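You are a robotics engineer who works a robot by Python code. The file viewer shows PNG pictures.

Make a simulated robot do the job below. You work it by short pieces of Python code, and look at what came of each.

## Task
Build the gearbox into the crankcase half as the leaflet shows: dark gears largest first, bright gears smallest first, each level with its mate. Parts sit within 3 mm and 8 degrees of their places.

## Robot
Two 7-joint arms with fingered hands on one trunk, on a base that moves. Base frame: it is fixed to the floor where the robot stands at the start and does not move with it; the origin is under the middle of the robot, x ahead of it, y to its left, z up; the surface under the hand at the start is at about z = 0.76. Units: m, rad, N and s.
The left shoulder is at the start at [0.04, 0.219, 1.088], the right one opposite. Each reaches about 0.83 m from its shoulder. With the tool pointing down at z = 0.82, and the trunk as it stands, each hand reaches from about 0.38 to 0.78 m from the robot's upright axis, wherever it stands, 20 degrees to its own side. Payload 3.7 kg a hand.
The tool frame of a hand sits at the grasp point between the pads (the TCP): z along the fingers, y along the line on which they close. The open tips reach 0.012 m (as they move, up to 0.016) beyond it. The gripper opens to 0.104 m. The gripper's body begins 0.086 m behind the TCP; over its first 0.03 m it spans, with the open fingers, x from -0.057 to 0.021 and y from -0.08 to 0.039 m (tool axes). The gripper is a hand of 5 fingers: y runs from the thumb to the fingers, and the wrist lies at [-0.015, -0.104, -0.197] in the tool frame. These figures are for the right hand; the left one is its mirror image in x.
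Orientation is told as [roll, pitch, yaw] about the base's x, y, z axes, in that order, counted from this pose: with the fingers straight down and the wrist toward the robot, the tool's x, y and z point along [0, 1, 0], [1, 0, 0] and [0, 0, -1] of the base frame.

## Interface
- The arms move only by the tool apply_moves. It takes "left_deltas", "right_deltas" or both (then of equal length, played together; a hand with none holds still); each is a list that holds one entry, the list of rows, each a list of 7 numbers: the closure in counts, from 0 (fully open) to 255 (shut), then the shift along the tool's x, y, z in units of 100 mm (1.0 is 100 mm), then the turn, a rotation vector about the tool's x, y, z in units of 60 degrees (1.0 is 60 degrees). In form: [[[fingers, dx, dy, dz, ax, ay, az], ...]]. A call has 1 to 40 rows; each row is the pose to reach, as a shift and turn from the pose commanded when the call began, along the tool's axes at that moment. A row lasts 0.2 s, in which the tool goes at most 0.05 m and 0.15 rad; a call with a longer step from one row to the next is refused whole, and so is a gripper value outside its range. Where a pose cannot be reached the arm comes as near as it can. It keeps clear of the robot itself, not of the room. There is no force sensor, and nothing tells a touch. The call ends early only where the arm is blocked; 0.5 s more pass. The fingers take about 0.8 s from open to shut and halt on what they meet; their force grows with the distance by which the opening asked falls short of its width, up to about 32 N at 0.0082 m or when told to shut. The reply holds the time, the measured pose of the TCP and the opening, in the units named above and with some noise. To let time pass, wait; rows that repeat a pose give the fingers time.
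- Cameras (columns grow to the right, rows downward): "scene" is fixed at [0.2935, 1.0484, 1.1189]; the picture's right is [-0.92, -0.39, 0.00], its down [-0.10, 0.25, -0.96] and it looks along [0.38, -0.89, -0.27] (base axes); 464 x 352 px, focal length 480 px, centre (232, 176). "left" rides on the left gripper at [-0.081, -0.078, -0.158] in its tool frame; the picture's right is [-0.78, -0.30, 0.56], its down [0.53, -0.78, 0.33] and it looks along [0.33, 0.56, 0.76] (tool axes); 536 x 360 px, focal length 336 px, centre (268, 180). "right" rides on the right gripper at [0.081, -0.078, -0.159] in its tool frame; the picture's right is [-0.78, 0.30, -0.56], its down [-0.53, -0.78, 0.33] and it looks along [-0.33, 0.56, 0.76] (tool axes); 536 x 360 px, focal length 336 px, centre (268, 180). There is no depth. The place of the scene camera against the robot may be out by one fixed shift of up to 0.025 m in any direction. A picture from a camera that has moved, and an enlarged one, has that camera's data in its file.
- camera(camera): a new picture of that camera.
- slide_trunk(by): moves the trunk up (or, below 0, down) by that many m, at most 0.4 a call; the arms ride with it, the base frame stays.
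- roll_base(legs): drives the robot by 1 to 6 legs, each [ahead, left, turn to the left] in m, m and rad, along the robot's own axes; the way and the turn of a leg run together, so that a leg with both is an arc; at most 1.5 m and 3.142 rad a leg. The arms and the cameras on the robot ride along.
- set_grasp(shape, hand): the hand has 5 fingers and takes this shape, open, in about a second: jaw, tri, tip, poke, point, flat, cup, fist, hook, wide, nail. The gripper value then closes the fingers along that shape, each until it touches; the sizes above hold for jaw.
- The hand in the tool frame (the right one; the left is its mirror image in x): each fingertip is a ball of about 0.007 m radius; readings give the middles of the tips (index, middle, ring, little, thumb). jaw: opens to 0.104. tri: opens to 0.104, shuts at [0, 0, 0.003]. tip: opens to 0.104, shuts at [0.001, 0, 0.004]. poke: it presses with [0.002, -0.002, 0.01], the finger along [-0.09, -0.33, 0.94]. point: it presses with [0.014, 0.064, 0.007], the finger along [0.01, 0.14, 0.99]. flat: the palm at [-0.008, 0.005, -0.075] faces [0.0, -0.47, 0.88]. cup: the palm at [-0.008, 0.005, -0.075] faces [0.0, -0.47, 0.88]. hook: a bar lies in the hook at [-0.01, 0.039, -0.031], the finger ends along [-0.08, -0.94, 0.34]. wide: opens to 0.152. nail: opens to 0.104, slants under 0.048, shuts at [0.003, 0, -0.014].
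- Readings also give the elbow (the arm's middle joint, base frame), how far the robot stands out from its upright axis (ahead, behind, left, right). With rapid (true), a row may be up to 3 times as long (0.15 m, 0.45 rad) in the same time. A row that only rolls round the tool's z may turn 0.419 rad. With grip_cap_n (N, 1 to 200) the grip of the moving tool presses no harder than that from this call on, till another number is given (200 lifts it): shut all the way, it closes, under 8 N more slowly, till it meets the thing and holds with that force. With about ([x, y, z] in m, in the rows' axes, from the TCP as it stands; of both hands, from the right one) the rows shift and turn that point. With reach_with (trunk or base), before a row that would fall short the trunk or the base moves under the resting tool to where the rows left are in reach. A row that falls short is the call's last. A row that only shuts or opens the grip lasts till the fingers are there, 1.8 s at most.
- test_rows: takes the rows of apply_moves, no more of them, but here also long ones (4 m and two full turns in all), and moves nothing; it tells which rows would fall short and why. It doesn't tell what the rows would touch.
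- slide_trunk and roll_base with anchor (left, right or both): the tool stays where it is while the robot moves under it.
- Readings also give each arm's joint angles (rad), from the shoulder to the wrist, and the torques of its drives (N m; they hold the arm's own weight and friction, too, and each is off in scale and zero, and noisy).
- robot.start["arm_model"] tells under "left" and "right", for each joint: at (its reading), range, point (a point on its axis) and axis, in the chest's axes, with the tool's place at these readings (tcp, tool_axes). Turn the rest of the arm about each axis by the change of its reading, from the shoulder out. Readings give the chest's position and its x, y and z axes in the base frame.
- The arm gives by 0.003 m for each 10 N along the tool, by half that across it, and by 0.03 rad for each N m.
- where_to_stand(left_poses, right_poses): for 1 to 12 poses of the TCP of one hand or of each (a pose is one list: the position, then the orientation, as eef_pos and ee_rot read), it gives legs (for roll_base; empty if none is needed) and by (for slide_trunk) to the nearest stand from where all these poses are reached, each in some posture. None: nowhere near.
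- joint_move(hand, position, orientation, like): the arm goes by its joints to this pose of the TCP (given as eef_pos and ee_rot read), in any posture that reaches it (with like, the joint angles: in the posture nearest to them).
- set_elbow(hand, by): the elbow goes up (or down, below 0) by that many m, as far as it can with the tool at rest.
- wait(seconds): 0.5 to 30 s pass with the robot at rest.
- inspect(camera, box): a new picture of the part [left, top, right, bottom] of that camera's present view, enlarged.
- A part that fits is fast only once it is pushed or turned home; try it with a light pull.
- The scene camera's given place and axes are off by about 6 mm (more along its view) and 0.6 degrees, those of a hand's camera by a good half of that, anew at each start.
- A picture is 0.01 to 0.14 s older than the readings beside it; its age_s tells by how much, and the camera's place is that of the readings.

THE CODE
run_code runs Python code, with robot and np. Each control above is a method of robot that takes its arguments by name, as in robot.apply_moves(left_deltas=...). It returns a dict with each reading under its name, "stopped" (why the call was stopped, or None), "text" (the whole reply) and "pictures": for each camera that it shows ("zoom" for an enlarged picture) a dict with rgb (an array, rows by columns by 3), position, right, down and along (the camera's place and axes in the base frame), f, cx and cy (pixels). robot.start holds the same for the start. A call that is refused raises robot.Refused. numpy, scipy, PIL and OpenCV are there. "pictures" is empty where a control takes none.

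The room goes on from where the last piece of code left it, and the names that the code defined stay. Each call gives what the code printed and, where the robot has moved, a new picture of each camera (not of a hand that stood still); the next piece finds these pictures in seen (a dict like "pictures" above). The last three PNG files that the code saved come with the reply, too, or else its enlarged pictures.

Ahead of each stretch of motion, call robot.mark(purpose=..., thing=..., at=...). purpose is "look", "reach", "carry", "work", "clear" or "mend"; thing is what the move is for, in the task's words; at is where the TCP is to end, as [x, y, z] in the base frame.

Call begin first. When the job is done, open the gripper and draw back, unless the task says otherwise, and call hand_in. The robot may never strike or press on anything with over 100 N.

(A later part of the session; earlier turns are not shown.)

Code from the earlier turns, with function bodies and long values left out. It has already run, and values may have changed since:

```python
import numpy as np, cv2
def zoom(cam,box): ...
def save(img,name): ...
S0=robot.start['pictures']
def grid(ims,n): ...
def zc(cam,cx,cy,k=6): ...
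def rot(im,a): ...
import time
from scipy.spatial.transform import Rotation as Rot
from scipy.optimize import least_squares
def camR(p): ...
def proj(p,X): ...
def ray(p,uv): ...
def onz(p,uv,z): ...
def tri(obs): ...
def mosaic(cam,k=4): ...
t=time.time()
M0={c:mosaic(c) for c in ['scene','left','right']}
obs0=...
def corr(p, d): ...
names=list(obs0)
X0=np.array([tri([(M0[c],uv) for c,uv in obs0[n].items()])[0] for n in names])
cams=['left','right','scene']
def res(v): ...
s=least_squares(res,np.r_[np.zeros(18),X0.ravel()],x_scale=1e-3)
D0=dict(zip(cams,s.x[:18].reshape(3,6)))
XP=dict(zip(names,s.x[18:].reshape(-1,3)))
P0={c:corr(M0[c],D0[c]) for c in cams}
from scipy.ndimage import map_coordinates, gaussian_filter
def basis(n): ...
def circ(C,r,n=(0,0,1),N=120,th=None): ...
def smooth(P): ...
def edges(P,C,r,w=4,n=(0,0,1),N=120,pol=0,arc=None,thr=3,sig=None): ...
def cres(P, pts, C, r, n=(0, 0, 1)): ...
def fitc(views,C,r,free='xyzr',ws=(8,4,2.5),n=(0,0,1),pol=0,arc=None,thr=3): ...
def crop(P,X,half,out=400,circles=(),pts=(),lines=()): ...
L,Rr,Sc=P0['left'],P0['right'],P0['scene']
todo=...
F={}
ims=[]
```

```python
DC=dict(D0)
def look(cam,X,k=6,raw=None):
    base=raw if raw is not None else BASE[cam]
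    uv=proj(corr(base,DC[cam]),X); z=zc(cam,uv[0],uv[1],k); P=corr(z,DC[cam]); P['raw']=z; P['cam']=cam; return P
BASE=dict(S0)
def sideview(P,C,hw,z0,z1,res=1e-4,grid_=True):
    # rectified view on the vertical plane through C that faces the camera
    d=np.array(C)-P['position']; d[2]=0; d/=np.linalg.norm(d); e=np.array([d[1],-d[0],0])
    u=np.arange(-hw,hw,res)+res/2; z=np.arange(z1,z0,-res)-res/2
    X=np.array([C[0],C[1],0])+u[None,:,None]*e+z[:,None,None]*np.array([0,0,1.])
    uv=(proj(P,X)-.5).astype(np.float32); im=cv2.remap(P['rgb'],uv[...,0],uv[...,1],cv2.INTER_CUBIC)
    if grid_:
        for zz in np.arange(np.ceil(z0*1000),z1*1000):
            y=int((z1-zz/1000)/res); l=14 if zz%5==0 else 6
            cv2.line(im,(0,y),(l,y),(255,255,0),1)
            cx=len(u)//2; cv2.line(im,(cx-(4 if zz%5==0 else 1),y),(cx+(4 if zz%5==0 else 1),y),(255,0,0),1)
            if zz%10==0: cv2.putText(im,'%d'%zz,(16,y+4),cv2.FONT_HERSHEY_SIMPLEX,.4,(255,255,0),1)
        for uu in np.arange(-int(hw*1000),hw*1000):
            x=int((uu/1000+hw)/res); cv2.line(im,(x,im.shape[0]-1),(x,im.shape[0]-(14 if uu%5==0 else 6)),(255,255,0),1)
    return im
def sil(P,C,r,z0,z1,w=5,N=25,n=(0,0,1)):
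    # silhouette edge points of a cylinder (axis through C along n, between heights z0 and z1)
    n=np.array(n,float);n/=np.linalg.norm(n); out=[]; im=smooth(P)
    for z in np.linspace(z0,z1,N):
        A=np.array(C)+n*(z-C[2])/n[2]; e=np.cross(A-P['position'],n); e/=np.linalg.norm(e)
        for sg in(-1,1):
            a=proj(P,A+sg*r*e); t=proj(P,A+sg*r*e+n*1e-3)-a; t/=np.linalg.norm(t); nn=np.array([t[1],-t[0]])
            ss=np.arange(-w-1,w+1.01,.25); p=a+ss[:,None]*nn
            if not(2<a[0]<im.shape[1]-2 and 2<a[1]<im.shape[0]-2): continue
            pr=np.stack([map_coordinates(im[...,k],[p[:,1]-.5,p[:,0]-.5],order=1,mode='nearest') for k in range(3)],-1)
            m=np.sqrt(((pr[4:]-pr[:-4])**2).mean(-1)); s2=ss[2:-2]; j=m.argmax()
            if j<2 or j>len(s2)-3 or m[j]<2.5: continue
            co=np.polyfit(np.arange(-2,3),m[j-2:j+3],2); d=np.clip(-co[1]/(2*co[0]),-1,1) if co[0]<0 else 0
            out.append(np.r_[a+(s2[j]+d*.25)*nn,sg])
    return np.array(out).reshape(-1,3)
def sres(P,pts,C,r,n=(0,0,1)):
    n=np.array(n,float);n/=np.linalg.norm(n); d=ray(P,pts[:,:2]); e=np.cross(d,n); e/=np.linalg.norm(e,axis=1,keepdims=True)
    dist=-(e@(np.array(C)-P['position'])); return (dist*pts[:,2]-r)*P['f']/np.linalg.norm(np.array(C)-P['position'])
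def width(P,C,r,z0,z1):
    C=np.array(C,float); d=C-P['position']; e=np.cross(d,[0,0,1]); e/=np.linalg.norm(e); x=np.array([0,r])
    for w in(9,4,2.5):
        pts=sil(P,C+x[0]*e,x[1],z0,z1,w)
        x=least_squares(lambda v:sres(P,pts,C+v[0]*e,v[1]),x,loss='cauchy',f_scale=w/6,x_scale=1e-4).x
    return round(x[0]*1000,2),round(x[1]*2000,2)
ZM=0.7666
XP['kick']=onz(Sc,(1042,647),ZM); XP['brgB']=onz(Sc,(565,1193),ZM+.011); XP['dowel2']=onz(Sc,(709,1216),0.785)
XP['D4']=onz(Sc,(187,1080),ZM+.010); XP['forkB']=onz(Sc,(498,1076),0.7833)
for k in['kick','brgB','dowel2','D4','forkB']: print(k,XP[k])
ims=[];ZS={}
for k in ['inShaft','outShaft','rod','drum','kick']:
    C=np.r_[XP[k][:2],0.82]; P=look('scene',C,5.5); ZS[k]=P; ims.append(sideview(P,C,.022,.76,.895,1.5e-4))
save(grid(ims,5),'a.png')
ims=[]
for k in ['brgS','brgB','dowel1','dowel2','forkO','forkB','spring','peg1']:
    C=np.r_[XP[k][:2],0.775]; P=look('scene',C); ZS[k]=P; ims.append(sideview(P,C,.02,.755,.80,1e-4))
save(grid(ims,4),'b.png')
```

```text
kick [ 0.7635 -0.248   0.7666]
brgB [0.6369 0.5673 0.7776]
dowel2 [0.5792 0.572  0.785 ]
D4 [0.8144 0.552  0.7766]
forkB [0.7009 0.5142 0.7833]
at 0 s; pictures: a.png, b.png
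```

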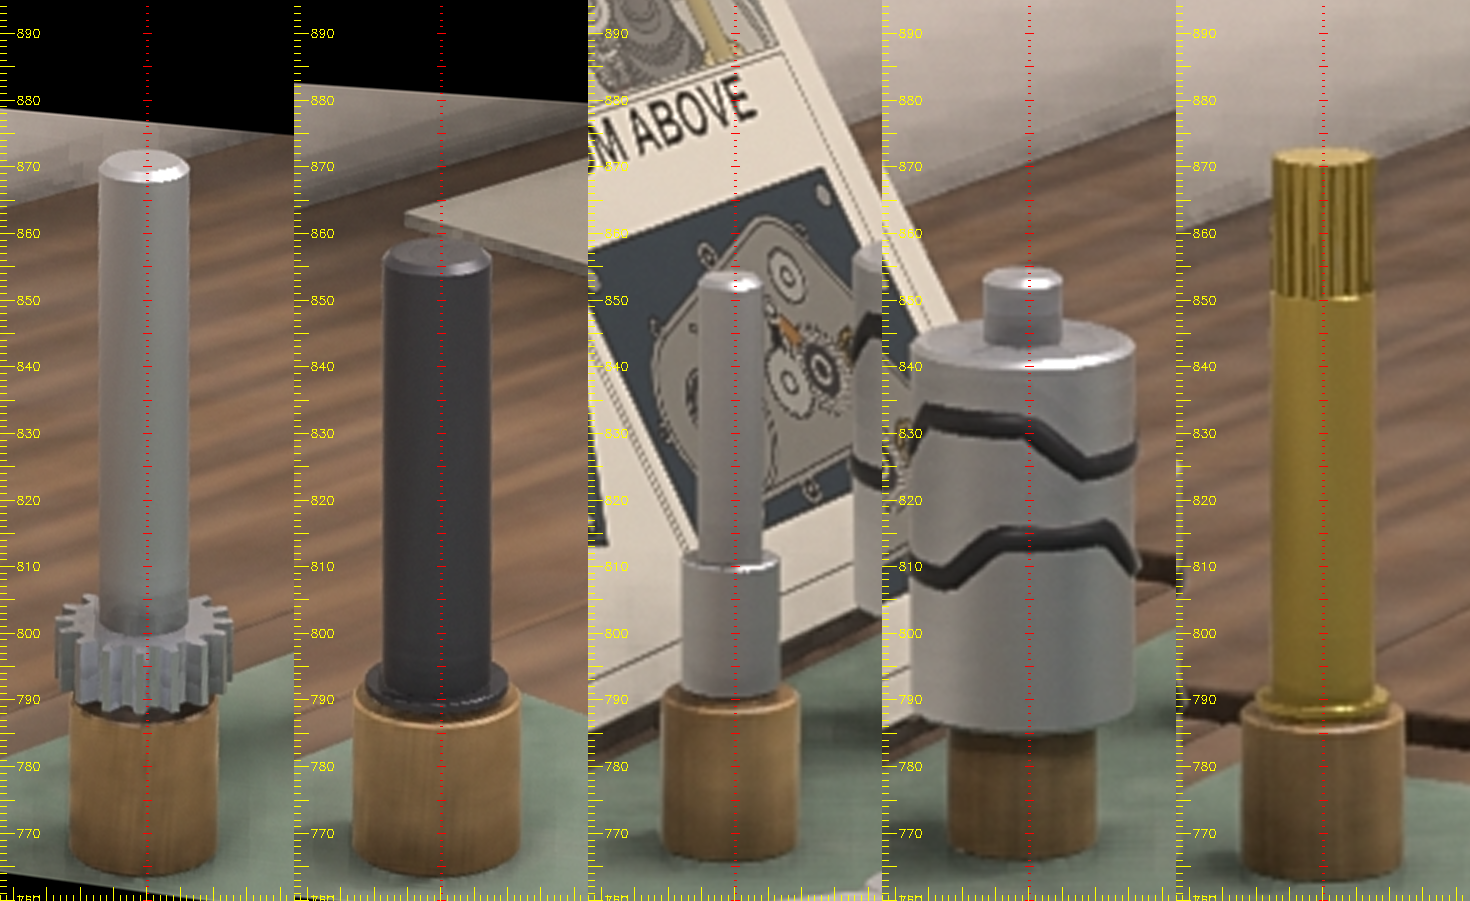

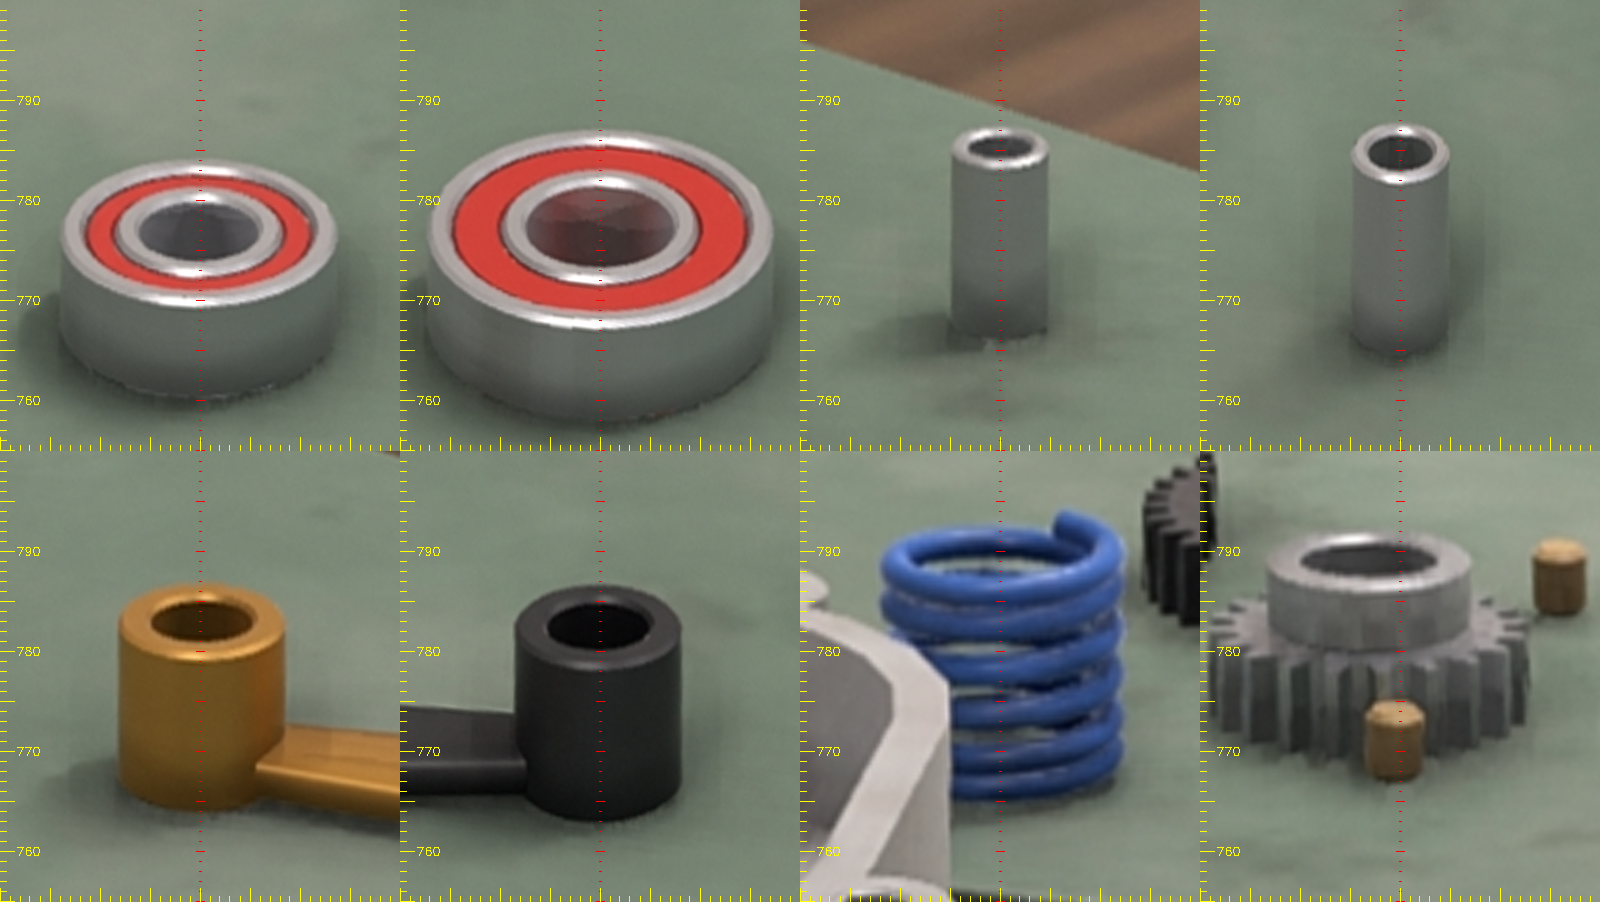

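```python
for k,r,z0,z1 in [('inShaft',.0067,.81,.865),('outShaft',.008,.80,.85),('rod',.0048,.815,.85),('rod',.0073,.793,.808),('drum',.0168,.792,.805),('drum',.006,.846,.852),('kick',.0078,.795,.845),('brgS',.0138,.769,.775),('brgB',.0173,.769,.775),('dowel1',.0048,.77,.783),('dowel2',.0048,.77,.783),('forkO',.0083,.772,.781),('forkB',.0083,.773,.781)]:
    print(k,width(ZS[k],np.r_[XP[k][:2],(z0+z1)/2],r,z0,z1))
ims=[]
for k in ['D1','D2','D3','D4','B2','B3','B4','gearY']:
    C=np.r_[XP[k][:2],0.775]; P=look('scene',C); ZS[k]=P; ims.append(sideview(P,C,.036,.75,.80,1.5e-4))
save(grid(ims,3),'a.png')
def topview(P,x0,x1,y0,y1,z,res=2e-4,step=.01):
    x=np.arange(x1,x0,-res)-res/2; y=np.arange(y1,y0,-res)-res/2
    X=np.stack(np.broadcast_arrays(x[:,None],y[None,:],z),-1); uv=(proj(P,X)-.5).astype(np.float32)
    im=cv2.remap(P['rgb'],uv[...,0],uv[...,1],cv2.INTER_CUBIC)
    if step:
        for xx in np.arange(np.ceil(x0/step),x1/step)*step:
            r_=int((x1-xx)/res); cv2.putText(im,'%d'%round(xx*1000),(2,r_+4),cv2.FONT_HERSHEY_SIMPLEX,.35,(255,255,0),1)
            for yy in np.arange(np.ceil(y0/step),y1/step)*step: cv2.circle(im,(int((y1-yy)/res),r_),1,(255,0,0),-1)
        for yy in np.arange(np.ceil(y0/step),y1/step)*step: cv2.putText(im,'%d'%round(yy*1000),(int((y1-yy)/res)-10,10),cv2.FONT_HERSHEY_SIMPLEX,.35,(255,255,0),1)
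    return im
save(topview(Rr,.54,.73,.01,.26,.8073),'b.png')
```

```text
inShaft (np.float64(-0.41), np.float64(13.64))
outShaft (np.float64(-0.55), np.float64(16.05))
rod (np.float64(-0.05), np.float64(10.96))
rod (np.float64(-0.49), np.float64(14.79))
drum (np.float64(-0.87), np.float64(33.81))
drum (np.float64(-0.87), np.float64(11.95))
kick (np.float64(-0.11), np.float64(14.85))
brgS (np.float64(-0.14), np.float64(27.61))
brgB (np.float64(0.04), np.float64(34.5))
dowel1 (np.float64(-0.02), np.float64(9.73))
dowel2 (np.float64(0.05), np.float64(9.65))
forkO (np.float64(0.16), np.float64(16.66))
forkB (np.float64(-0.19), np.float64(16.66))
at 0 s; pictures: a.png, b.png
```

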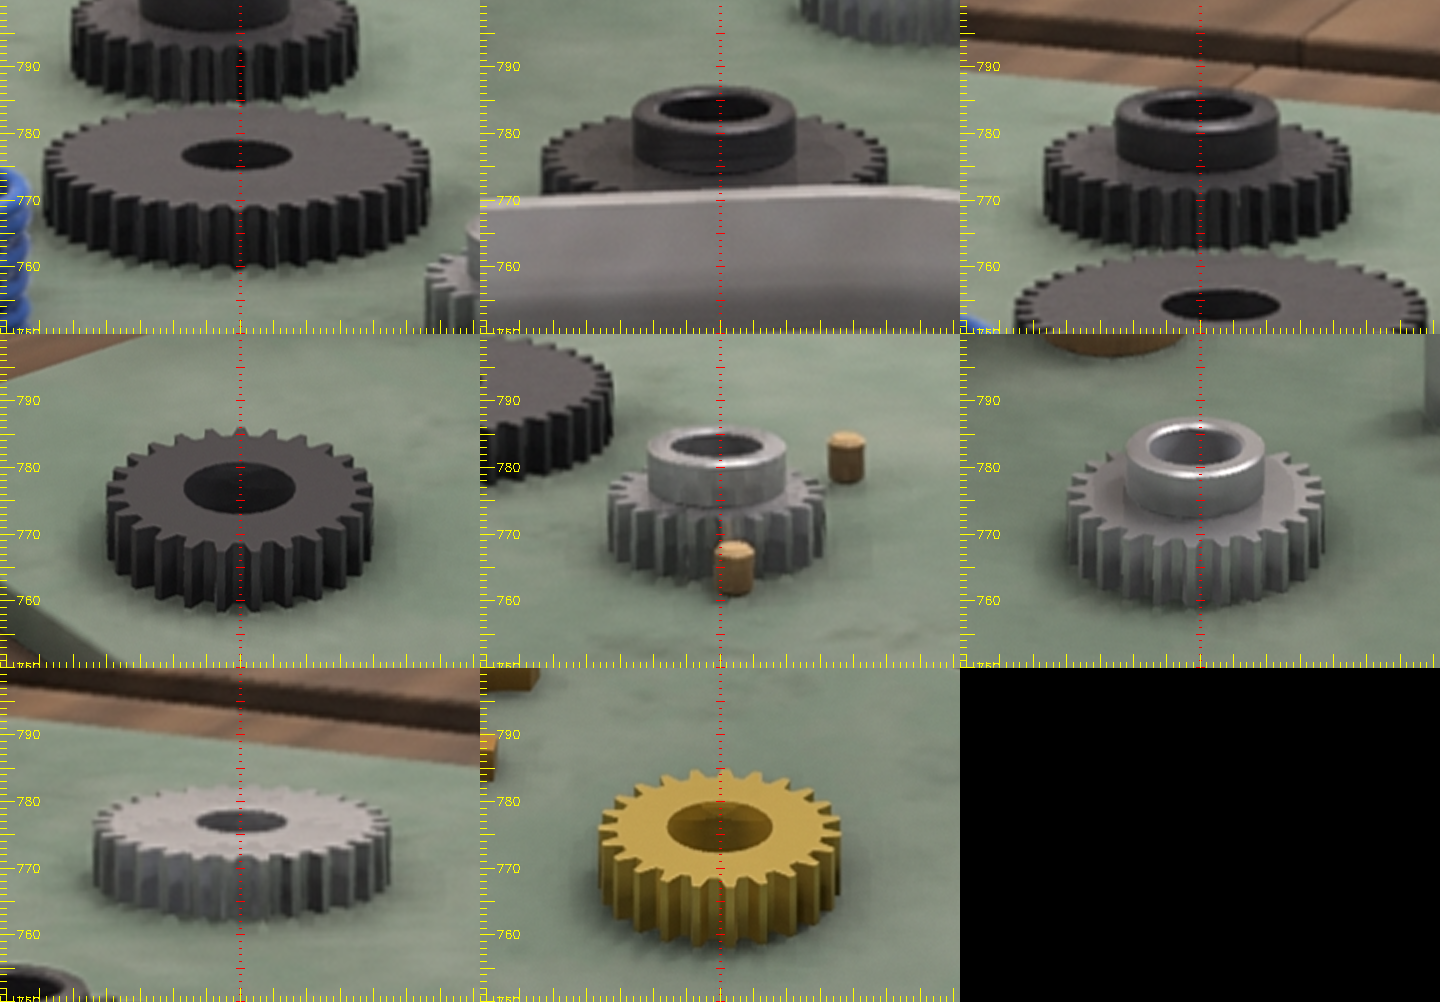

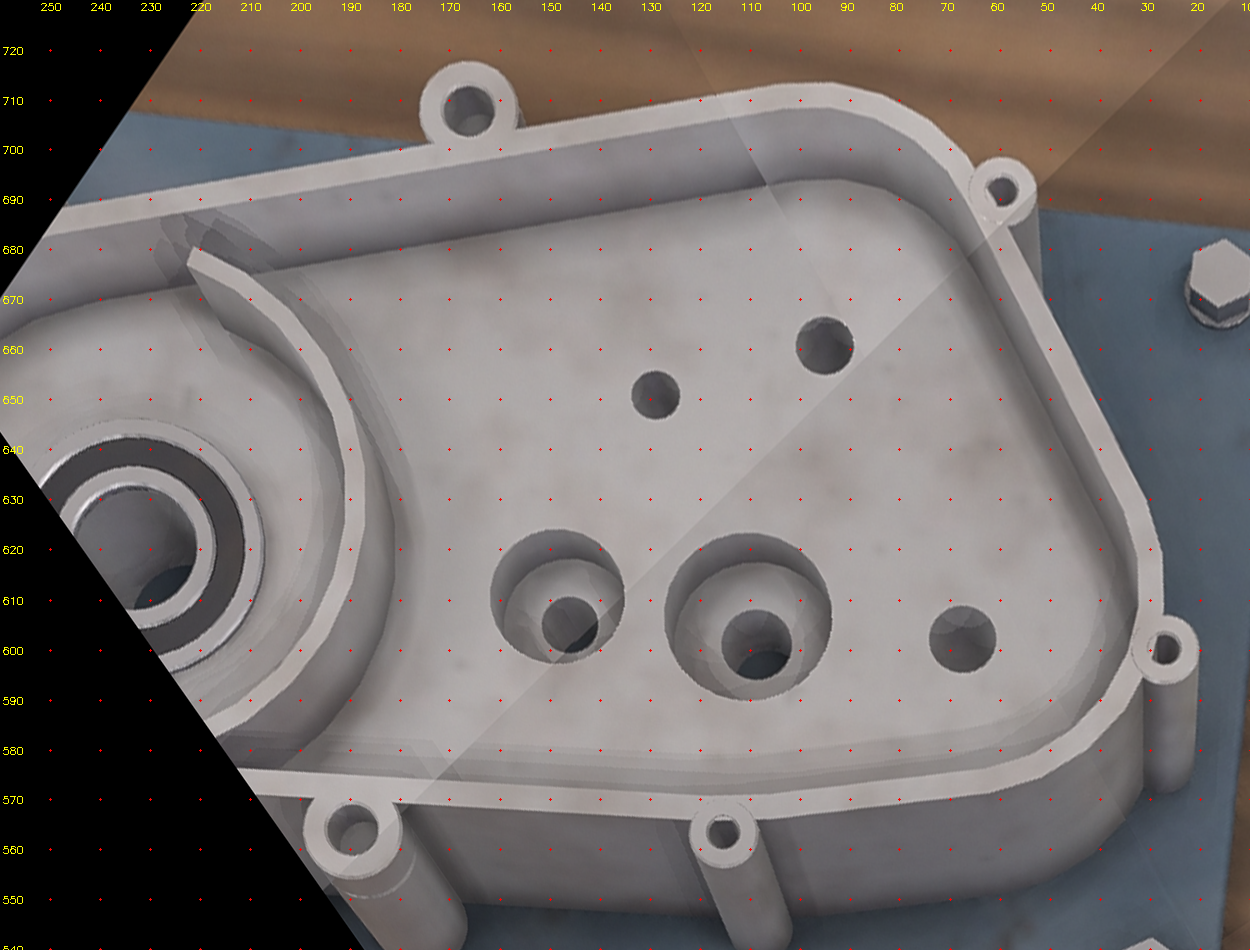

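```python
def pose(p,yaw=0,z=None,pitch=0): return [float(p[0]),float(p[1]),float(p[2] if z is None else z),0,pitch,yaw]
lp=[pose(XP['inShaft'],z=.86),pose(XP['inShaft'],z=.92),pose(XP['D4'],z=.77),pose(XP['outShaft'],z=.85),pose(XP['dowel2'],z=.78),pose(XP['brgB'],z=.775),pose(XP['seatB'],z=.80),pose(XP['kickH'],z=.92),pose(XP['dowN'],z=.82)]
rp=[pose(XP['kick'],z=.86),pose(XP['kick'],z=.92),pose(XP['rod'],z=.85),pose(XP['B2'],z=.775),pose(XP['D3'],z=.775),pose(XP['seatS'],z=.82),pose(XP['seatS'],z=.92),pose(XP['drumH'],z=.85)]
r=robot.where_to_stand(left_poses=lp,right_poses=rp); print(r['text'])
print(onz(L,(1200,1235),0.76),onz(L,(2100,865),0.76),onz(Rr,(100,870),0.76),onz(Rr,(850,1340),0.76))
print(onz(Sc,(1550,688),.76),onz(Sc,(1000,1340),.76))
print(onz(Sc,(681,775),.762),onz(Sc,(458,317),.99))
```

```text
legs: [[0.3, 0.15, 0.0]]
by: 0.1
[0.4809 0.5128 0.76  ] [0.4626 0.2234 0.76  ] [0.4493 0.0975 0.76  ] [ 0.4172 -0.1838  0.76  ]
[ 0.4098 -0.3013  0.76  ] [0.483  0.5633 0.76  ]
[0.8582 0.113  0.762 ] [ 1.2686 -0.2519  0.99  ]
at 0 s; pictures: scene
```

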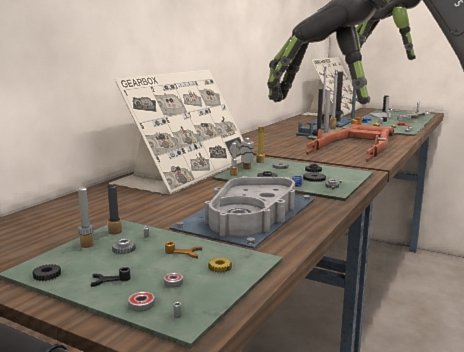

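```python
AM=robot.start['arm_model']
R0=np.array([[0,1,0],[1,0,0],[0,0,-1.]]).T
def rpy2R(rpy): return Rot.from_euler('xyz',rpy).as_matrix()@R0
def R2rpy(R): return Rot.from_matrix(R@R0.T).as_euler('xyz')
def rod_(a,t):
    K=np.array([[0,-a[2],a[1]],[a[2],0,-a[0]],[-a[1],a[0],0]]); return np.eye(3)+np.sin(t)*K+(1-np.cos(t))*K@K
def fk(h,q,full=False):
    m=AM[h]; R=np.eye(3); t=np.zeros(3); pts=[];axs=[]
    for i in range(7):
        a=np.array(m['axis'][i]);a=a/np.linalg.norm(a); p=np.array(m['point'][i]); pts.append(R@p+t); axs.append(R@a)
        Ri=rod_(a,q[i]-m['at'][i]); t=t+R@(p-Ri@p); R=R@Ri
    P=R@np.array(m['tcp'])+t; T=R@np.array(m['tool_axes']).T
    return (P,T,np.array(pts),np.array(axs)) if full else (P,T)
def ik(h,P,T,q0=None,it=80):
    q=np.array(AM[h]['at'] if q0 is None else q0,float); rg=np.array(AM[h]['range']); mid=rg.mean(1); hw=(rg[:,1]-rg[:,0])/2
    for _ in range(it):
        p,t,pts,ax=fk(h,q,True); e=np.r_[P-p,0.2*Rot.from_matrix(T@t.T).as_rotvec()]
        J=np.vstack([np.cross(ax,p-pts).T,0.2*ax.T]); Jp=J.T@np.linalg.inv(J@J.T+1e-4*np.eye(6))
        u=(q-mid)/hw; dq=Jp@e+(np.eye(7)-Jp@J)@(-0.15*u**5)
        dq*=min(1,0.25/np.abs(dq).max()); q=np.clip(q+dq,rg[:,0]+.03,rg[:,1]-.03)
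    p,t=fk(h,q); return q,np.linalg.norm(P-p)+.2*np.linalg.norm(Rot.from_matrix(T@t.T).as_rotvec()),(np.minimum(q-rg[:,0],rg[:,1]-q)).min()
def reach(h,p,yaw,base,dz=0):
    c=np.array([base[0],base[1],1.0873+dz]); Rb=Rot.from_euler('z',base[2]).as_matrix()
    return ik(h,Rb.T@(np.array(p)-c),Rb.T@rpy2R([0,0,np.radians(yaw)]),it=40)
yaws=[-120,-90,-60,-30,0,30,60,90,120]
for base,dz in[((0.17,0.15,0),0),((0.22,0.15,0),0.05)]:
    print(base,dz,yaws)
    for h,k,z in[('left','inShaft',.87),('left','D4',.77),('left','dowel2',.78),('left','gearY',.775),('left','seatS',.80),('left','kickH',.89),('left','dowN',.82),('right','kick',.87),('right','rod',.85),('right','B2',.775),('right','seatS',.82),('right','seatS',.9),('right','drumH',.85)]:
        o=[]
        for y in yaws:
            q,e,m=reach(h,np.r_[XP[k][:2],z],y,base,dz); o.append('%.2f'%m if e<0.003 else ' -- ')
        print(h,k.ljust(8),z,*o)
```

```text
(0.17, 0.15, 0) 0 [-120, -90, -60, -30, 0, 30, 60, 90, 120]
left inShaft  0.87  --   --  0.30 0.75 0.73 0.52 0.30 0.27  -- 
left D4       0.77  --   --   --  0.60 0.96 0.79 0.56 0.30  -- 
left dowel2   0.78 0.21 0.42 0.70 0.71 0.51 0.41 0.34 0.08 0.04
left gearY    0.775 0.38 0.59 0.62 0.42 0.29 0.28 0.07 0.07  -- 
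left seatS    0.8 0.54 0.72 0.67 0.55 0.33 0.16 0.16 0.10  -- 
left kickH    0.89 0.53 0.64 0.68 0.57 0.39 0.30 0.13  --   -- 
left dowN     0.82 0.56 0.60 0.39 0.28 0.26 0.22 0.20  --   -- 
right kick     0.87 0.15 0.31 0.51 0.81 1.02 1.02 0.63  --   -- 
right rod      0.85  --  0.24 0.41 0.64 0.95 1.04 0.90 0.48  -- 
right B2       0.775  --   --  0.10 0.05  --  0.12 0.30 0.49 0.66
right seatS    0.82  --  0.12 0.28 0.37 0.56 0.55 0.67 0.89 0.67
right seatS    0.9  --  0.19 0.31 0.41 0.55 0.52 0.64 0.87 0.58
right drumH    0.85 0.03 0.20 0.31 0.43 0.64 0.66 0.81 0.86 0.51
(0.22, 0.15, 0) 0.05 [-120, -90, -60, -30, 0, 30, 60, 90, 120]
left inShaft  0.87  --   --  0.63 0.81 0.75 0.50 0.23 0.04  -- 
left D4       0.77  --   --  0.15 0.91 1.02 0.82 0.53 0.33  -- 
left dowel2   0.78 0.31 0.52 0.73 0.64 0.45 0.34 0.36 0.09 0.04
left gearY    0.775 0.46 0.69 0.53 0.34 0.22 0.20  --   --   -- 
left seatS    0.8 0.62 0.74 0.55 0.45 0.26 0.03 0.07  --   -- 
left kickH    0.89 0.60 0.69 0.57 0.50 0.31 0.26 0.12  --   -- 
left dowN     0.82 0.62 0.46 0.27 0.18 0.12 0.08 0.03  --   -- 
right kick     0.87 0.19 0.31 0.51 0.82 0.89 1.06 0.81 0.37  -- 
right rod      0.85 0.15 0.26 0.38 0.62 0.77 0.89 1.06 0.66 0.29
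right B2       0.775  --   --   --   --   --  0.08 0.23 0.40 0.55
right seatS    0.82  --   --  0.22 0.28 0.46 0.43 0.53 0.73 0.82
right seatS    0.9  --   --  0.25 0.37 0.40 0.36 0.46 0.66 0.73
right drumH    0.85  --  0.09 0.29 0.36 0.49 0.49 0.63 0.86 0.66
at 0 s; pictures: none, as the robot has not moved
```

```python
LOG=[]
def keep(r,tag=''):
    LOG.append((tag,{k:v for k,v in r.items() if k!='pictures'})); 
    global ST
    ST=dict(ST,**{k:v for k,v in r.items() if k not in('pictures',)}); return r
ST={k:v for k,v in robot.start.items() if k!='pictures'}
robot.mark(purpose='reach',thing='small bearing',at=[0.617,0.526,1.037])
r=keep(robot.roll_base(legs=[[0.16,0.15,0.0]]),'base'); print(r['text'])
r=keep(robot.set_grasp(shape='tri',hand='left'),'tri'); print(r['text'])
```

```text
time_s: 2.1
left_eef_pos: [0.6174, 0.5277, 1.0368]
left_ee_rot: [-0.004, 0.004, 0.0]
left_finger_gap: 0.1038
left_shape: jaw
left_fingertips: [[-0.0062, 0.0576, 0.0035], [0.0116, 0.0591, 0.0043], [0.0281, 0.0608, 0.0003], [0.0434, 0.057, -0.0185], [0.0003, -0.0589, 0.002]]
left_joint angles: [1.011, 1.079, -0.274, 1.915, 1.173, -1.836, 0.45]
left_joint torques: [11.55, 4.94, 4.97, 1.1, -0.22, 0.63, 0.07]
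left_elbow: [0.3434, 0.6486, 1.0221]
right_eef_pos: [0.585, 0.1029, 1.0805]
right_ee_rot: [-0.003, 0.003, 0.0]
right_finger_gap: 0.1036
right_shape: jaw
right_fingertips: [[0.0056, 0.0577, 0.0025], [-0.0111, 0.0587, 0.0044], [-0.0286, 0.0596, -0.0004], [-0.0435, 0.0569, -0.0189], [-0.0004, -0.0586, 0.0015]]
right_joint angles: [2.379, 0.48, -1.803, 1.967, 1.646, -1.374, 1.463]
right_joint torques: [10.73, 0.02, 6.61, -3.52, -0.5, -0.02, 0.12]
right_elbow: [0.4023, -0.1986, 1.2932]
trunk travel left (down, up): [-0.325, 0.146]
robot x, y, heading: [0.1603, 0.1554, -0.004]
stands out: [0.533, 0.386, 0.575, 0.411]
chest position: [0.1621, 0.1548, 1.0871]
chest axes: [[1.0, -0.0017, -0.0021], [0.0017, 1.0, -0.0022], [0.0021, 0.0022, 1.0]]
time_s: 3.0
left_eef_pos: [0.6164, 0.5265, 1.0374]
left_ee_rot: [-0.002, 0.002, -0.002]
left_finger_gap: 0.1022
left_shape: tri
left_fingertips: [[-0.0081, 0.0584, 0.0034], [0.0086, 0.0591, 0.0035], [0.0255, -0.0079, -0.05], [0.0375, -0.0109, -0.056], [0.0003, -0.0589, 0.002]]
left_joint angles: [1.011, 1.079, -0.274, 1.916, 1.173, -1.838, 0.45]
left_joint torques: [11.02, 5.39, 5.04, 0.61, -0.37, 0.68, 0.0]
left_elbow: [0.3434, 0.6486, 1.0221]
right_eef_pos: [0.5824, 0.1018, 1.0812]
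right_ee_rot: [-0.001, 0.002, 0.0]
right_finger_gap: 0.1036
right_shape: jaw
right_fingertips: [[0.0056, 0.0577, 0.0025], [-0.0111, 0.0587, 0.0044], [-0.0286, 0.0596, -0.0004], [-0.0435, 0.0569, -0.0189], [-0.0004, -0.0586, 0.0015]]
right_joint angles: [2.379, 0.482, -1.803, 1.969, 1.646, -1.372, 1.464]
right_joint torques: [10.56, -0.91, 6.5, -3.67, -0.52, 0.07, 0.07]
right_elbow: [0.4023, -0.1986, 1.2932]
trunk travel left (down, up): [-0.325, 0.146]
robot x, y, heading: [0.1602, 0.1554, -0.004]
stands out: [0.532, 0.387, 0.574, 0.413]
chest position: [0.1614, 0.154, 1.0875]
chest axes: [[1.0, -0.0017, -0.0012], [0.0017, 1.0, -0.0013], [0.0012, 0.0012, 1.0]]
at 3 s; pictures: scene, right, left
```

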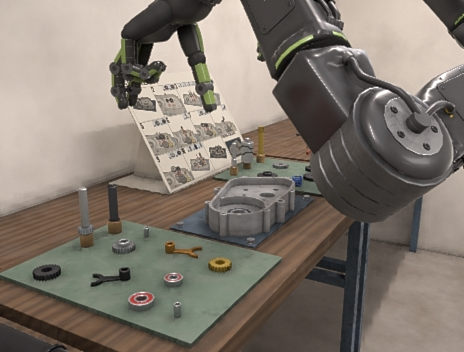

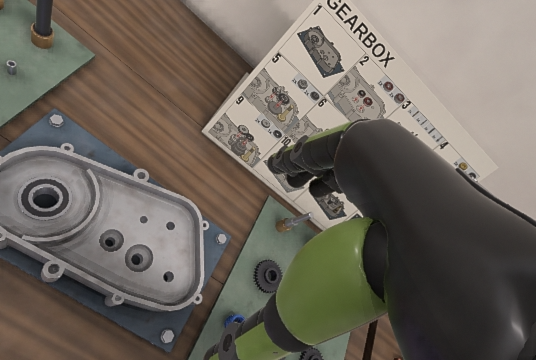

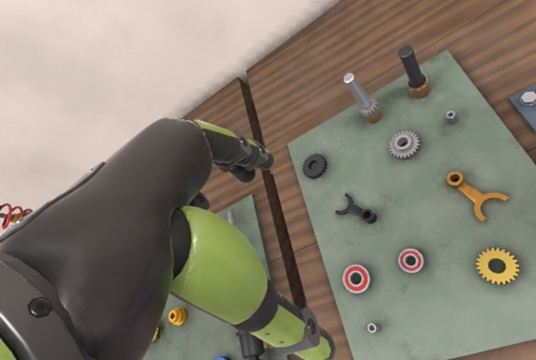

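```python
BASE=dict(seen)
for h in['left','right']:
    p=seen[h]; print(h,p['position'],camR(p).T.ravel())
    for i in range(2):
        r=robot.camera(camera=h); p=r['pictures'][h]; print(p['position'],p['along'], [k for k in r])
z1=zoom('scene',[90,0,250,121]); 
z2=[zc('right',*c) for c in([320,50],[365,92],[410,115],[268,92])]
save(cv2.resize(z1['rgb'],None,fx=2,fy=2,interpolation=cv2.INTER_CUBIC),'a.png'); save(grid([z['rgb'] for z in z2],2),'b.png')
HZ=z1
```

```text
left [0.5383 0.4449 1.1963] [-0.2991 -0.777  -0.5539 -0.7773  0.5351 -0.3309  0.5535  0.3316 -0.764 ]
[0.5383 0.4449 1.1963] [ 0.5534  0.3316 -0.764 ] ['stopped', 'text', 'taken', 'pictures']
[0.5383 0.4449 1.1963] [ 0.5534  0.3316 -0.764 ] ['stopped', 'text', 'taken', 'pictures']
right [0.506  0.182  1.2411] [ 0.2943 -0.776   0.5579 -0.7791 -0.5329 -0.3303  0.5536 -0.3374 -0.7614]
[0.506  0.182  1.2411] [ 0.5536 -0.3375 -0.7615] ['stopped', 'text', 'taken', 'pictures']
[0.506  0.182  1.2411] [ 0.5536 -0.3375 -0.7615] ['stopped', 'text', 'taken', 'pictures']
at 3 s; pictures: a.png, b.png
```

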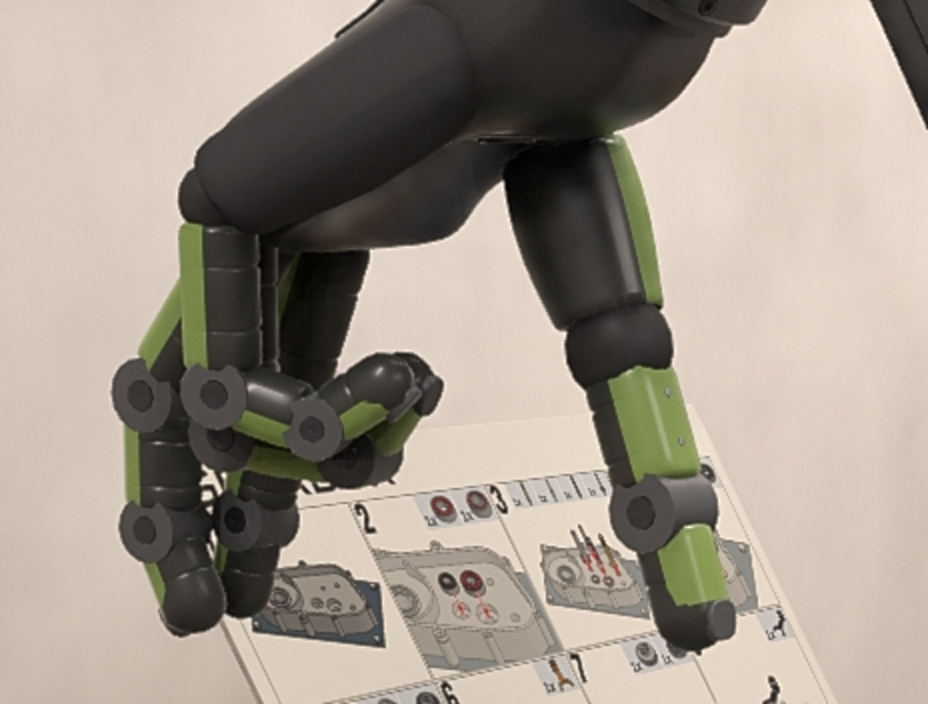

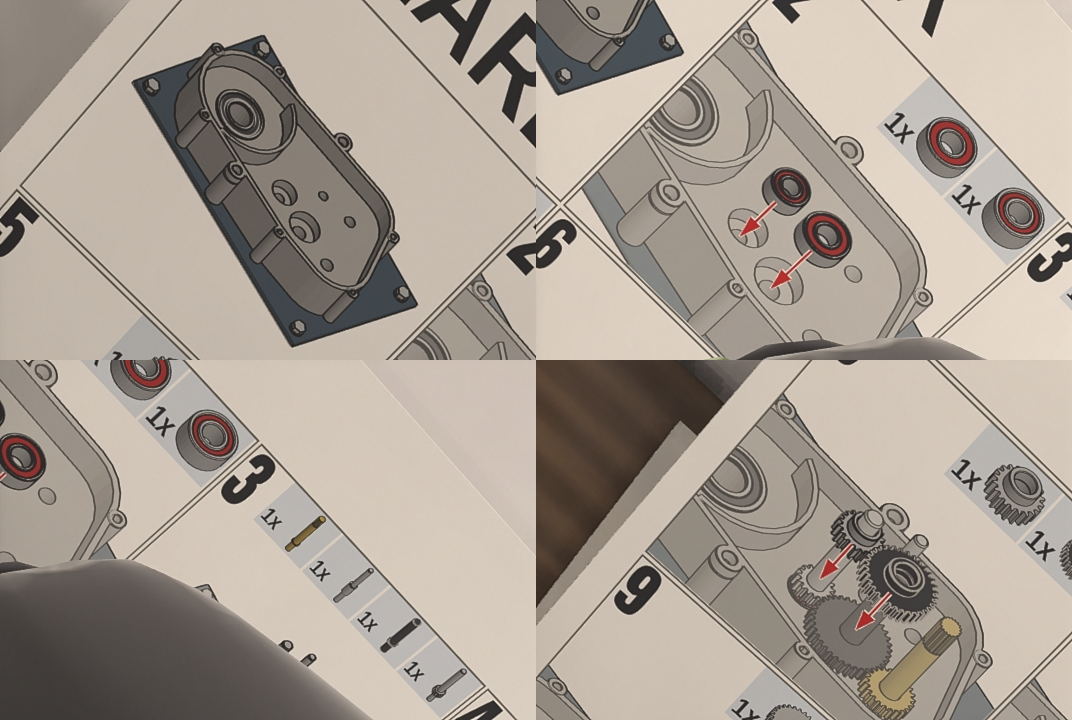

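```python
from scipy.sparse import lil_matrix
def norgb(p): return {k:(np.array(v,float) if k in('position','right','down','along') else v) for k,v in p.items() if k in('position','right','down','along','f','cx','cy')}
FEAT={k:np.r_[F[k]['C'],F[k]['r']] for k in['seatS','seatB','rodH','drumH','kickH','gearY','D1','B4','forkO','dowF','dowN']}
FEAT['D4']=np.r_[XP['D4'],.0084]; FEAT['forkB']=np.r_[XP['forkB'],.005]
FEAT['brgS']=np.r_[F['brgS']['C'],.0116]; FEAT['brgB']=np.r_[XP['brgB'][:2],.777,.0149]
cb=tri([(L,(1674,430)),(Sc,(957,848))])[0]; print(cb)
FEAT['crankO']=np.r_[cb,.0232]; FEAT['crankI']=np.r_[cb,.0168]
def redview(P):
    Q=dict(P); Q.pop('_s',None); a=P['rgb'].astype(np.float32); g=np.clip((a[...,0]-a[...,1])*1.2,0,255); Q['rgb']=np.dstack([g,g,g]); return Q
POL={'crankO':1,'crankI':-1,'brgS':-1,'brgB':-1}
def featview(P,n): return redview(P) if n.startswith('brg') else P
OBS=[]
def addobs(cam,P,raw,n,ws=(10,5,2.5),show=None,minin=35,store=True):
    v=FEAT[n]; Q=featview(P,n)
    try: f=fitc([Q],v[:3],v[3],free='xyr',ws=ws,pol=POL.get(n,0))
    except Exception as e: return None
    e=f['E'][0]; ok=len(e)>=minin and f['med']<0.6 and abs(f['r']-v[3])<0.0008
    if ok and store: OBS.append(dict(cam=cam,raw=norgb(raw),n=n,pts=e[::max(1,len(e)//40)],t=ST['time_s']))
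    if show is not None:
        im=crop(P,f['C'],v[3]*1.5+.002,220,[(f['C'],f['r'])]); cv2.putText(im,'%s %s %d'%(cam[0],n,ok),(3,14),0,.45,(255,255,0),1); show.append(im)
    f['ok']=ok; return f
def observe(cam,ns,show=None,ws=(14,6,2.5),pr=True):
    out={}
    for n in ns:
        v=FEAT[n]; B=corr(BASE[cam],DC[cam]); d=np.linalg.norm(v[:3]-B['position']); px=v[3]*B['f']/d
        k=min(6,130/px); P=look(cam,v[:3],k); f=addobs(cam,P,P['raw'],n,ws,show); out[n]=f
        if f and pr: print(cam,n,'ok' if f['ok'] else 'BAD',np.round((f['C']-v[:3])[:2]*1000,2),'dr %.2f med %.2f'%((f['r']-v[3])*1000,f['med']),f['inl'])
    return out
sh=[]
tsave=ST['time_s']; ST['time_s']=0
for n in['seatS','rodH','drumH','gearY','forkO','dowF','dowN','crankO','crankI','brgS']: addobs('left',L,M0['left'],n,show=sh)
for n in['seatS','seatB','rodH','drumH','kickH','D1','B4','dowF','dowN']: addobs('right',Rr,M0['right'],n,show=sh)
for n in['seatB','rodH','drumH','kickH','D1','B4','gearY','D4','forkO','forkB','brgS','brgB']: addobs('scene',Sc,M0['scene'],n,ws=(4,2.5),show=sh)
ST['time_s']=tsave
observe('left',['gearY','forkO','forkB','D4','brgS','brgB'],sh,ws=(22,8,3))
observe('right',['seatS','seatB','rodH','drumH','kickH','dowF','dowN','crankO','crankI'],sh,ws=(16,6,3))
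save(grid(sh,8),'a.png')
```

```text
[0.6306 0.2403 0.7916]
left gearY ok [ 2.35 -0.92] dr 0.08 med 0.12 [120]
left forkO ok [ 2.7  -0.96] dr 0.07 med 0.11 [115]
left forkB ok [2.31 0.49] dr 0.22 med 0.36 [108]
left D4 ok [ 4.13 -1.12] dr 0.04 med 0.13 [120]
left brgS ok [ 2.69 -0.76] dr -0.45 med 0.10 [119]
left brgB ok [ 3.57 -1.42] dr -0.25 med 0.16 [118]
right seatS ok [ 0.48 -2.14] dr 0.06 med 0.17 [120]
right seatB ok [ 0.7  -1.98] dr 0.01 med 0.20 [120]
right rodH ok [ 0.79 -2.19] dr 0.09 med 0.11 [120]
right drumH ok [ 0.79 -2.4 ] dr 0.09 med 0.13 [120]
right kickH ok [ 0.64 -1.88] dr 0.03 med 0.12 [120]
right dowF ok [ 1.03 -2.09] dr 0.03 med 0.15 [114]
right dowN ok [ 0.58 -2.07] dr -0.05 med 0.11 [120]
right crankO ok [ 0.74 -1.64] dr -0.22 med 0.49 [105]
right crankI ok [ 0.75 -1.63] dr 0.01 med 0.36 [105]
at 3 s; pictures: a.png
```

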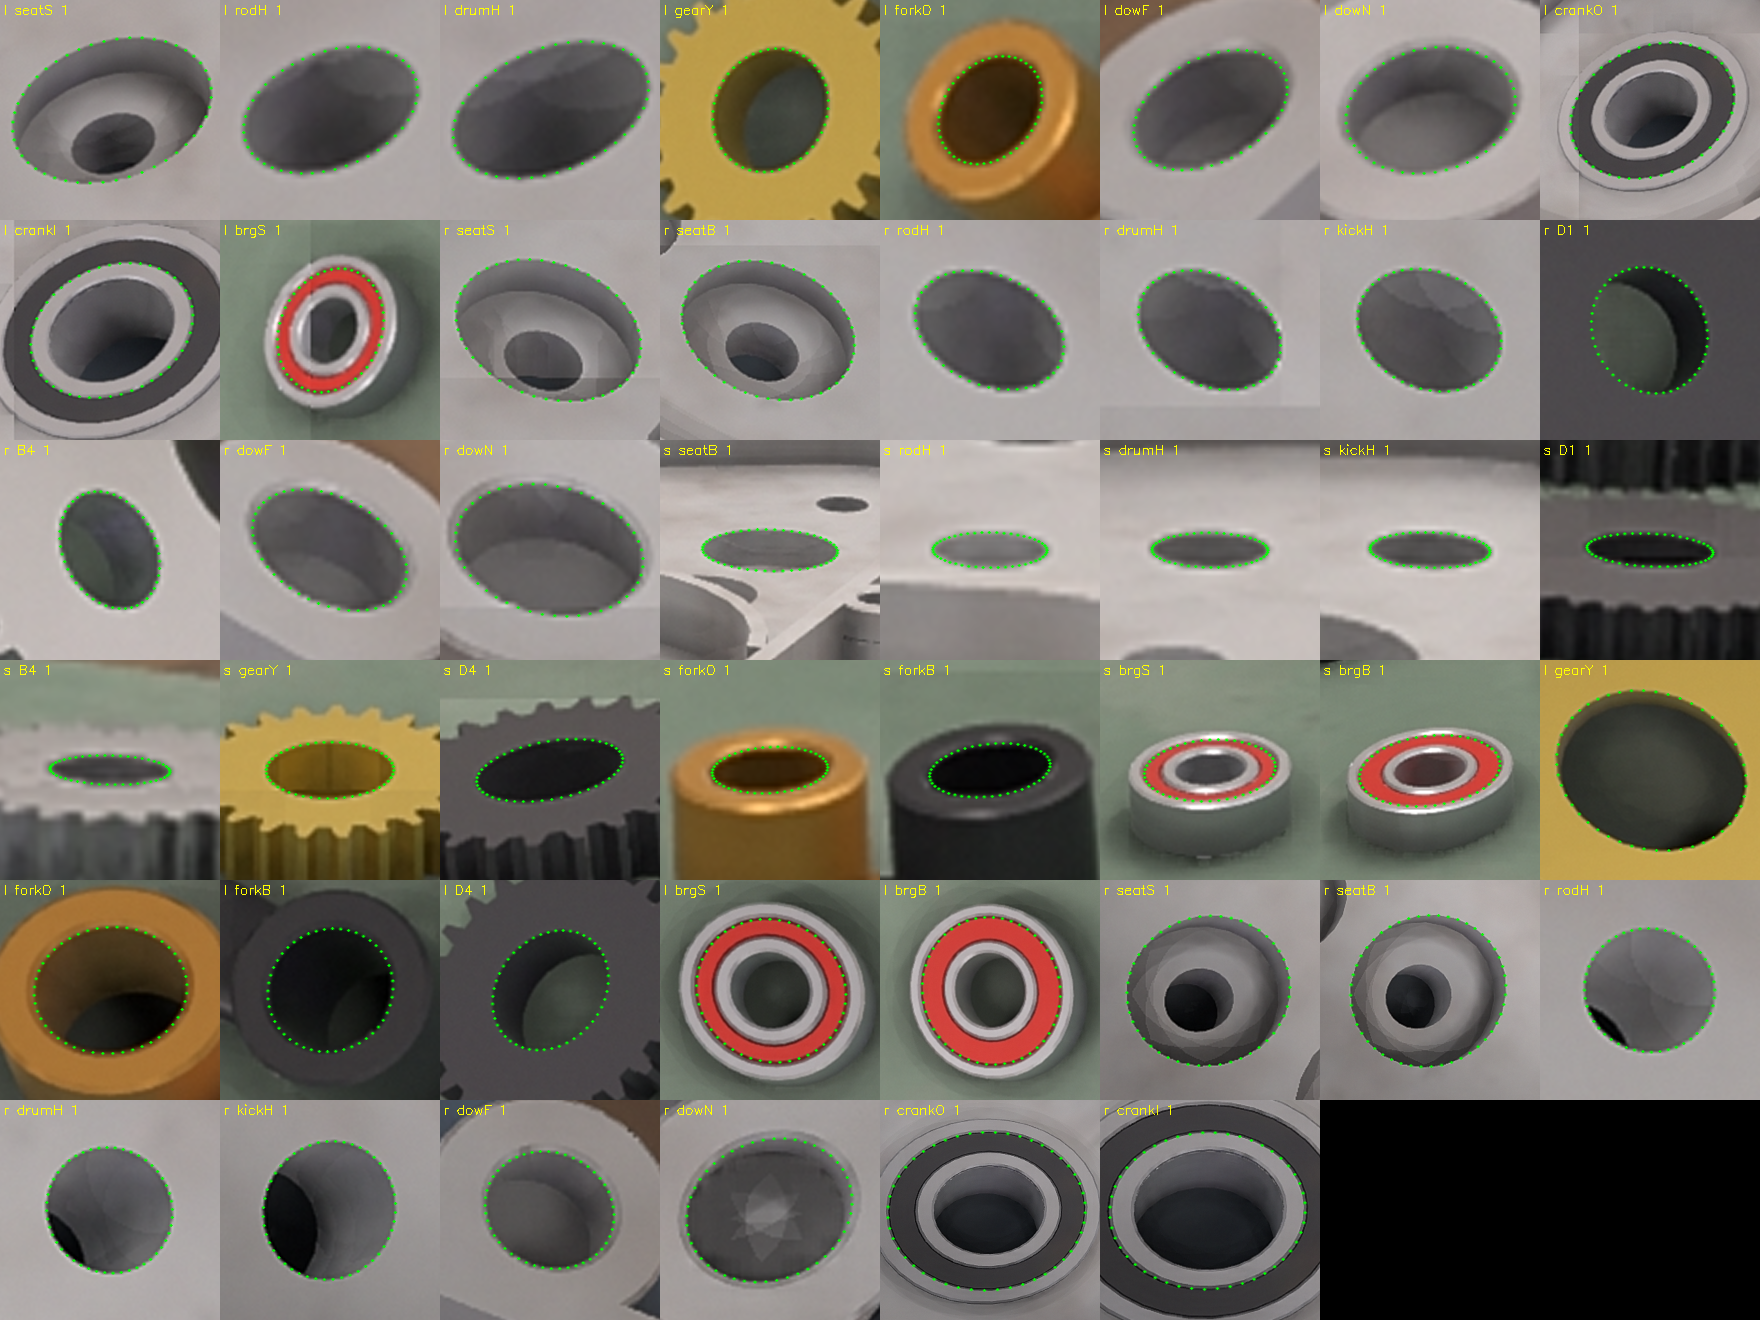

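```python
def reduce_obs(o):
    P=corr(o['raw'],DC[o['cam']]); v=FEAT[o['n']]
    s=least_squares(lambda x:cres(P,o['pts'],[x[0],x[1],v[2]],x[2]),[v[0],v[1],v[3]],loss='cauchy',f_scale=.4,x_scale=1e-4)
    C=np.r_[s.x[:2],v[2]]; o['uv']=proj(P,C); o['ang']=s.x[2]/np.linalg.norm(C-P['position']); o['R']=camR(o['raw'])
SIG={'dowF':.25,'dowN':.25,'crankO':.2,'crankI':.2,'forkO':.12,'forkB':.2,'brgS':.12,'brgB':.12}  # mm
PLANES=[['seatS','seatB','rodH','drumH','kickH'],['gearY','D1','B4','D4'],['dowF','dowN']]
def BA(sp=1e-4,sr=2e-4,sb=1e-3,pr=True):
    global SHOT
    for o in OBS:
        if 'uv' not in o: reduce_obs(o)
    ns=sorted({o['n'] for o in OBS}); shots=sorted({(o['cam'],o['t']) for o in OBS if o['cam']!='scene'})
    ci=np.array([cams.index(o['cam']) for o in OBS]); ni=np.array([ns.index(o['n']) for o in OBS])
    si=np.array([shots.index((o['cam'],o['t'])) if o['cam']!='scene' else len(shots) for o in OBS])
    Pp=np.array([o['raw']['position'] for o in OBS]); RR=np.array([o['R'] for o in OBS]); ff=np.array([o['raw']['f'] for o in OBS])
    m=np.array([(o['uv']-[o['raw']['cx'],o['raw']['cy']])/o['raw']['f'] for o in OBS]); ang=np.array([o['ang'] for o in OBS])
    t0=np.array([(o['t']==0 and o['cam']!='scene') for o in OBS]); sg=np.array([o.get('sig',SIG.get(o['n'],.05)) for o in OBS])*1e-3
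    nf=len(ns);nsx=len(shots)
    def un(v): return v[:18].reshape(3,6),v[18:18+4*nf].reshape(-1,4),v[18+4*nf:-3].reshape(-1,6),v[-3:]
    def core(v):
        D,X,Sh,b=un(v); Sh2=np.vstack([Sh,np.zeros(6)]); d=D[ci]+Sh2[si]
        Xw=X[ni,:3].copy(); Xw[t0,0]+=b[0]-b[2]*Xw[t0,1]; Xw[t0,1]+=b[1]+b[2]*Xw[t0,0]
        q=np.einsum('nij,ni->nj',RR,Xw-Pp)-d[:,:3]; q=Rot.from_rotvec(-d[:,3:]).apply(q); dist=np.linalg.norm(q,axis=1)
        return (q[:,:2]/q[:,2:]-m)*q[:,2:],X[ni,3]-ang*dist,dist
    def res(v):
        D,X,Sh,b=un(v); e,er,dist=core(v); s=np.hypot(sg,0.15*dist/ff)
        r=[(e/s[:,None]).ravel(),er/np.hypot(s,.4*dist/ff),D[:2,:3].ravel()/.0025,D[:2,3:].ravel()/.005,D[2,:3]/.015,D[2,3:]/.007,Sh[:,:3].ravel()/sp,Sh[:,3:].ravel()/sr,b/[sb,sb,sb]]
        for g in PLANES:
            z=np.array([X[ns.index(k),2] for k in g if k in ns]); r.append((z-z.mean())/5e-5)
        r.append((X[:,:3]-np.array([FEAT[n][:3] for n in ns])).ravel()/.02)
        return np.concatenate(r)
    v0=np.r_[np.concatenate([DC[c] for c in cams]),np.concatenate([FEAT[n] for n in ns]),np.zeros(6*nsx+3)]
    s=least_squares(res,v0,x_scale=1e-4,loss='soft_l1',f_scale=2.5,max_nfev=30); D,X,Sh,b=un(s.x)
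    for i,c in enumerate(cams): DC[c]=D[i].copy()
    for n,x in zip(ns,X): FEAT[n]=x.copy()
    SHOT=dict(zip(shots,Sh)); cov=np.linalg.inv(s.jac.T@s.jac); sd=np.sqrt(np.diag(cov))
    e,er,dist=core(s.x)
    if pr:
        print('cost %.1f n %d'%(s.cost,len(OBS)),'base',b*1000)
        for i,c in enumerate(cams): print(c,np.round(D[i]*1000,2),'sd',np.round(sd[6*i:6*i+6]*1000,2))
        if pr>1:
            for k,x in SHOT.items(): print(k,np.round(x*1000,2))
            for n in ns: print(n,np.round(FEAT[n][:3]*1000,2),'dia %.2f'%(2000*FEAT[n][3]),np.round(sd[18+4*ns.index(n):][:3]*1000,2))
        print('rms mm',np.sqrt((e**2).mean())*1000,[(o['cam'],o['n'],o['t'],np.round(x*1000,2)) for o,x in zip(OBS,e) if np.abs(x).max()>2.5e-4])
    return s
s=BA(pr=2)
```

```text
cost 16.8 n 46 base [-0.4853  0.3795  1.9078]
left [-1.77  2.01 -6.04  2.49 -3.1  -2.07] sd [1.91 1.86 2.25 2.1  1.63 2.3 ]
right [-0.74 -0.88  5.46 -5.7  -0.92  5.87] sd [1.91 1.83 2.27 1.97 2.11 2.2 ]
scene [-8.27  6.86  5.56 -5.04  0.52 -1.69] sd [2.9  2.33 3.56 0.48 2.63 0.9 ]
('left', 0) [-0.03 -0.07  0.    0.09 -0.08 -0.1 ]
('left', 3.0) [ 0.03  0.07 -0.01 -0.09  0.07  0.09]
('right', 0) [-0.03  0.05 -0.02 -0.1  -0.07  0.  ]
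('right', 3.0) [ 0.03 -0.05  0.02  0.1   0.07  0.01]
B4 [ 688.54 -207.15  776.04] dia 13.66 [2.56 2.89 2.61]
D1 [ 572.07 -127.75  776.04] dia 16.73 [2.32 2.57 2.61]
D4 [818.66 551.13 776.05] dia 16.94 [2.39 2.19 2.61]
brgB [639.91 566.23 776.39] dia 29.43 [2.14 2.11 2.61]
brgS [630.28 496.97 776.35] dia 22.44 [2.08 1.98 2.62]
crankI [632.07 238.42 790.99] dia 33.58 [2.07 1.86 2.67]
crankO [632.   238.45 791.02] dia 45.90 [2.07 1.86 2.67]
dowF [709.31 163.75 806.5 ] dia 10.14 [2.18 1.97 2.57]
dowN [565.53 187.65 806.49] dia 10.15 [2.02 1.89 2.57]
drumH [674.75  95.37 789.05] dia 12.01 [2.15 2.06 2.58]
forkB [702.96 514.77 782.68] dia 10.16 [2.17 2.04 2.61]
forkO [688.93 405.46 782.63] dia 10.17 [2.09 1.89 2.6 ]
gearY [588.13 424.48 776.04] dia 15.90 [2.01 1.88 2.61]
kickH [613.46  66.93 789.06] dia 13.92 [2.12 2.09 2.58]
rodH [664.6  130.6  789.05] dia 10.06 [2.12 1.99 2.58]
seatB [618.37 111.57 789.06] dia 34.90 [2.09 2.01 2.58]
seatS [622.74 151.26 789.05] dia 27.97 [2.06 1.95 2.58]
rms mm 0.03411927018108068 []
at 3 s; pictures: none, as the robot has not moved
```

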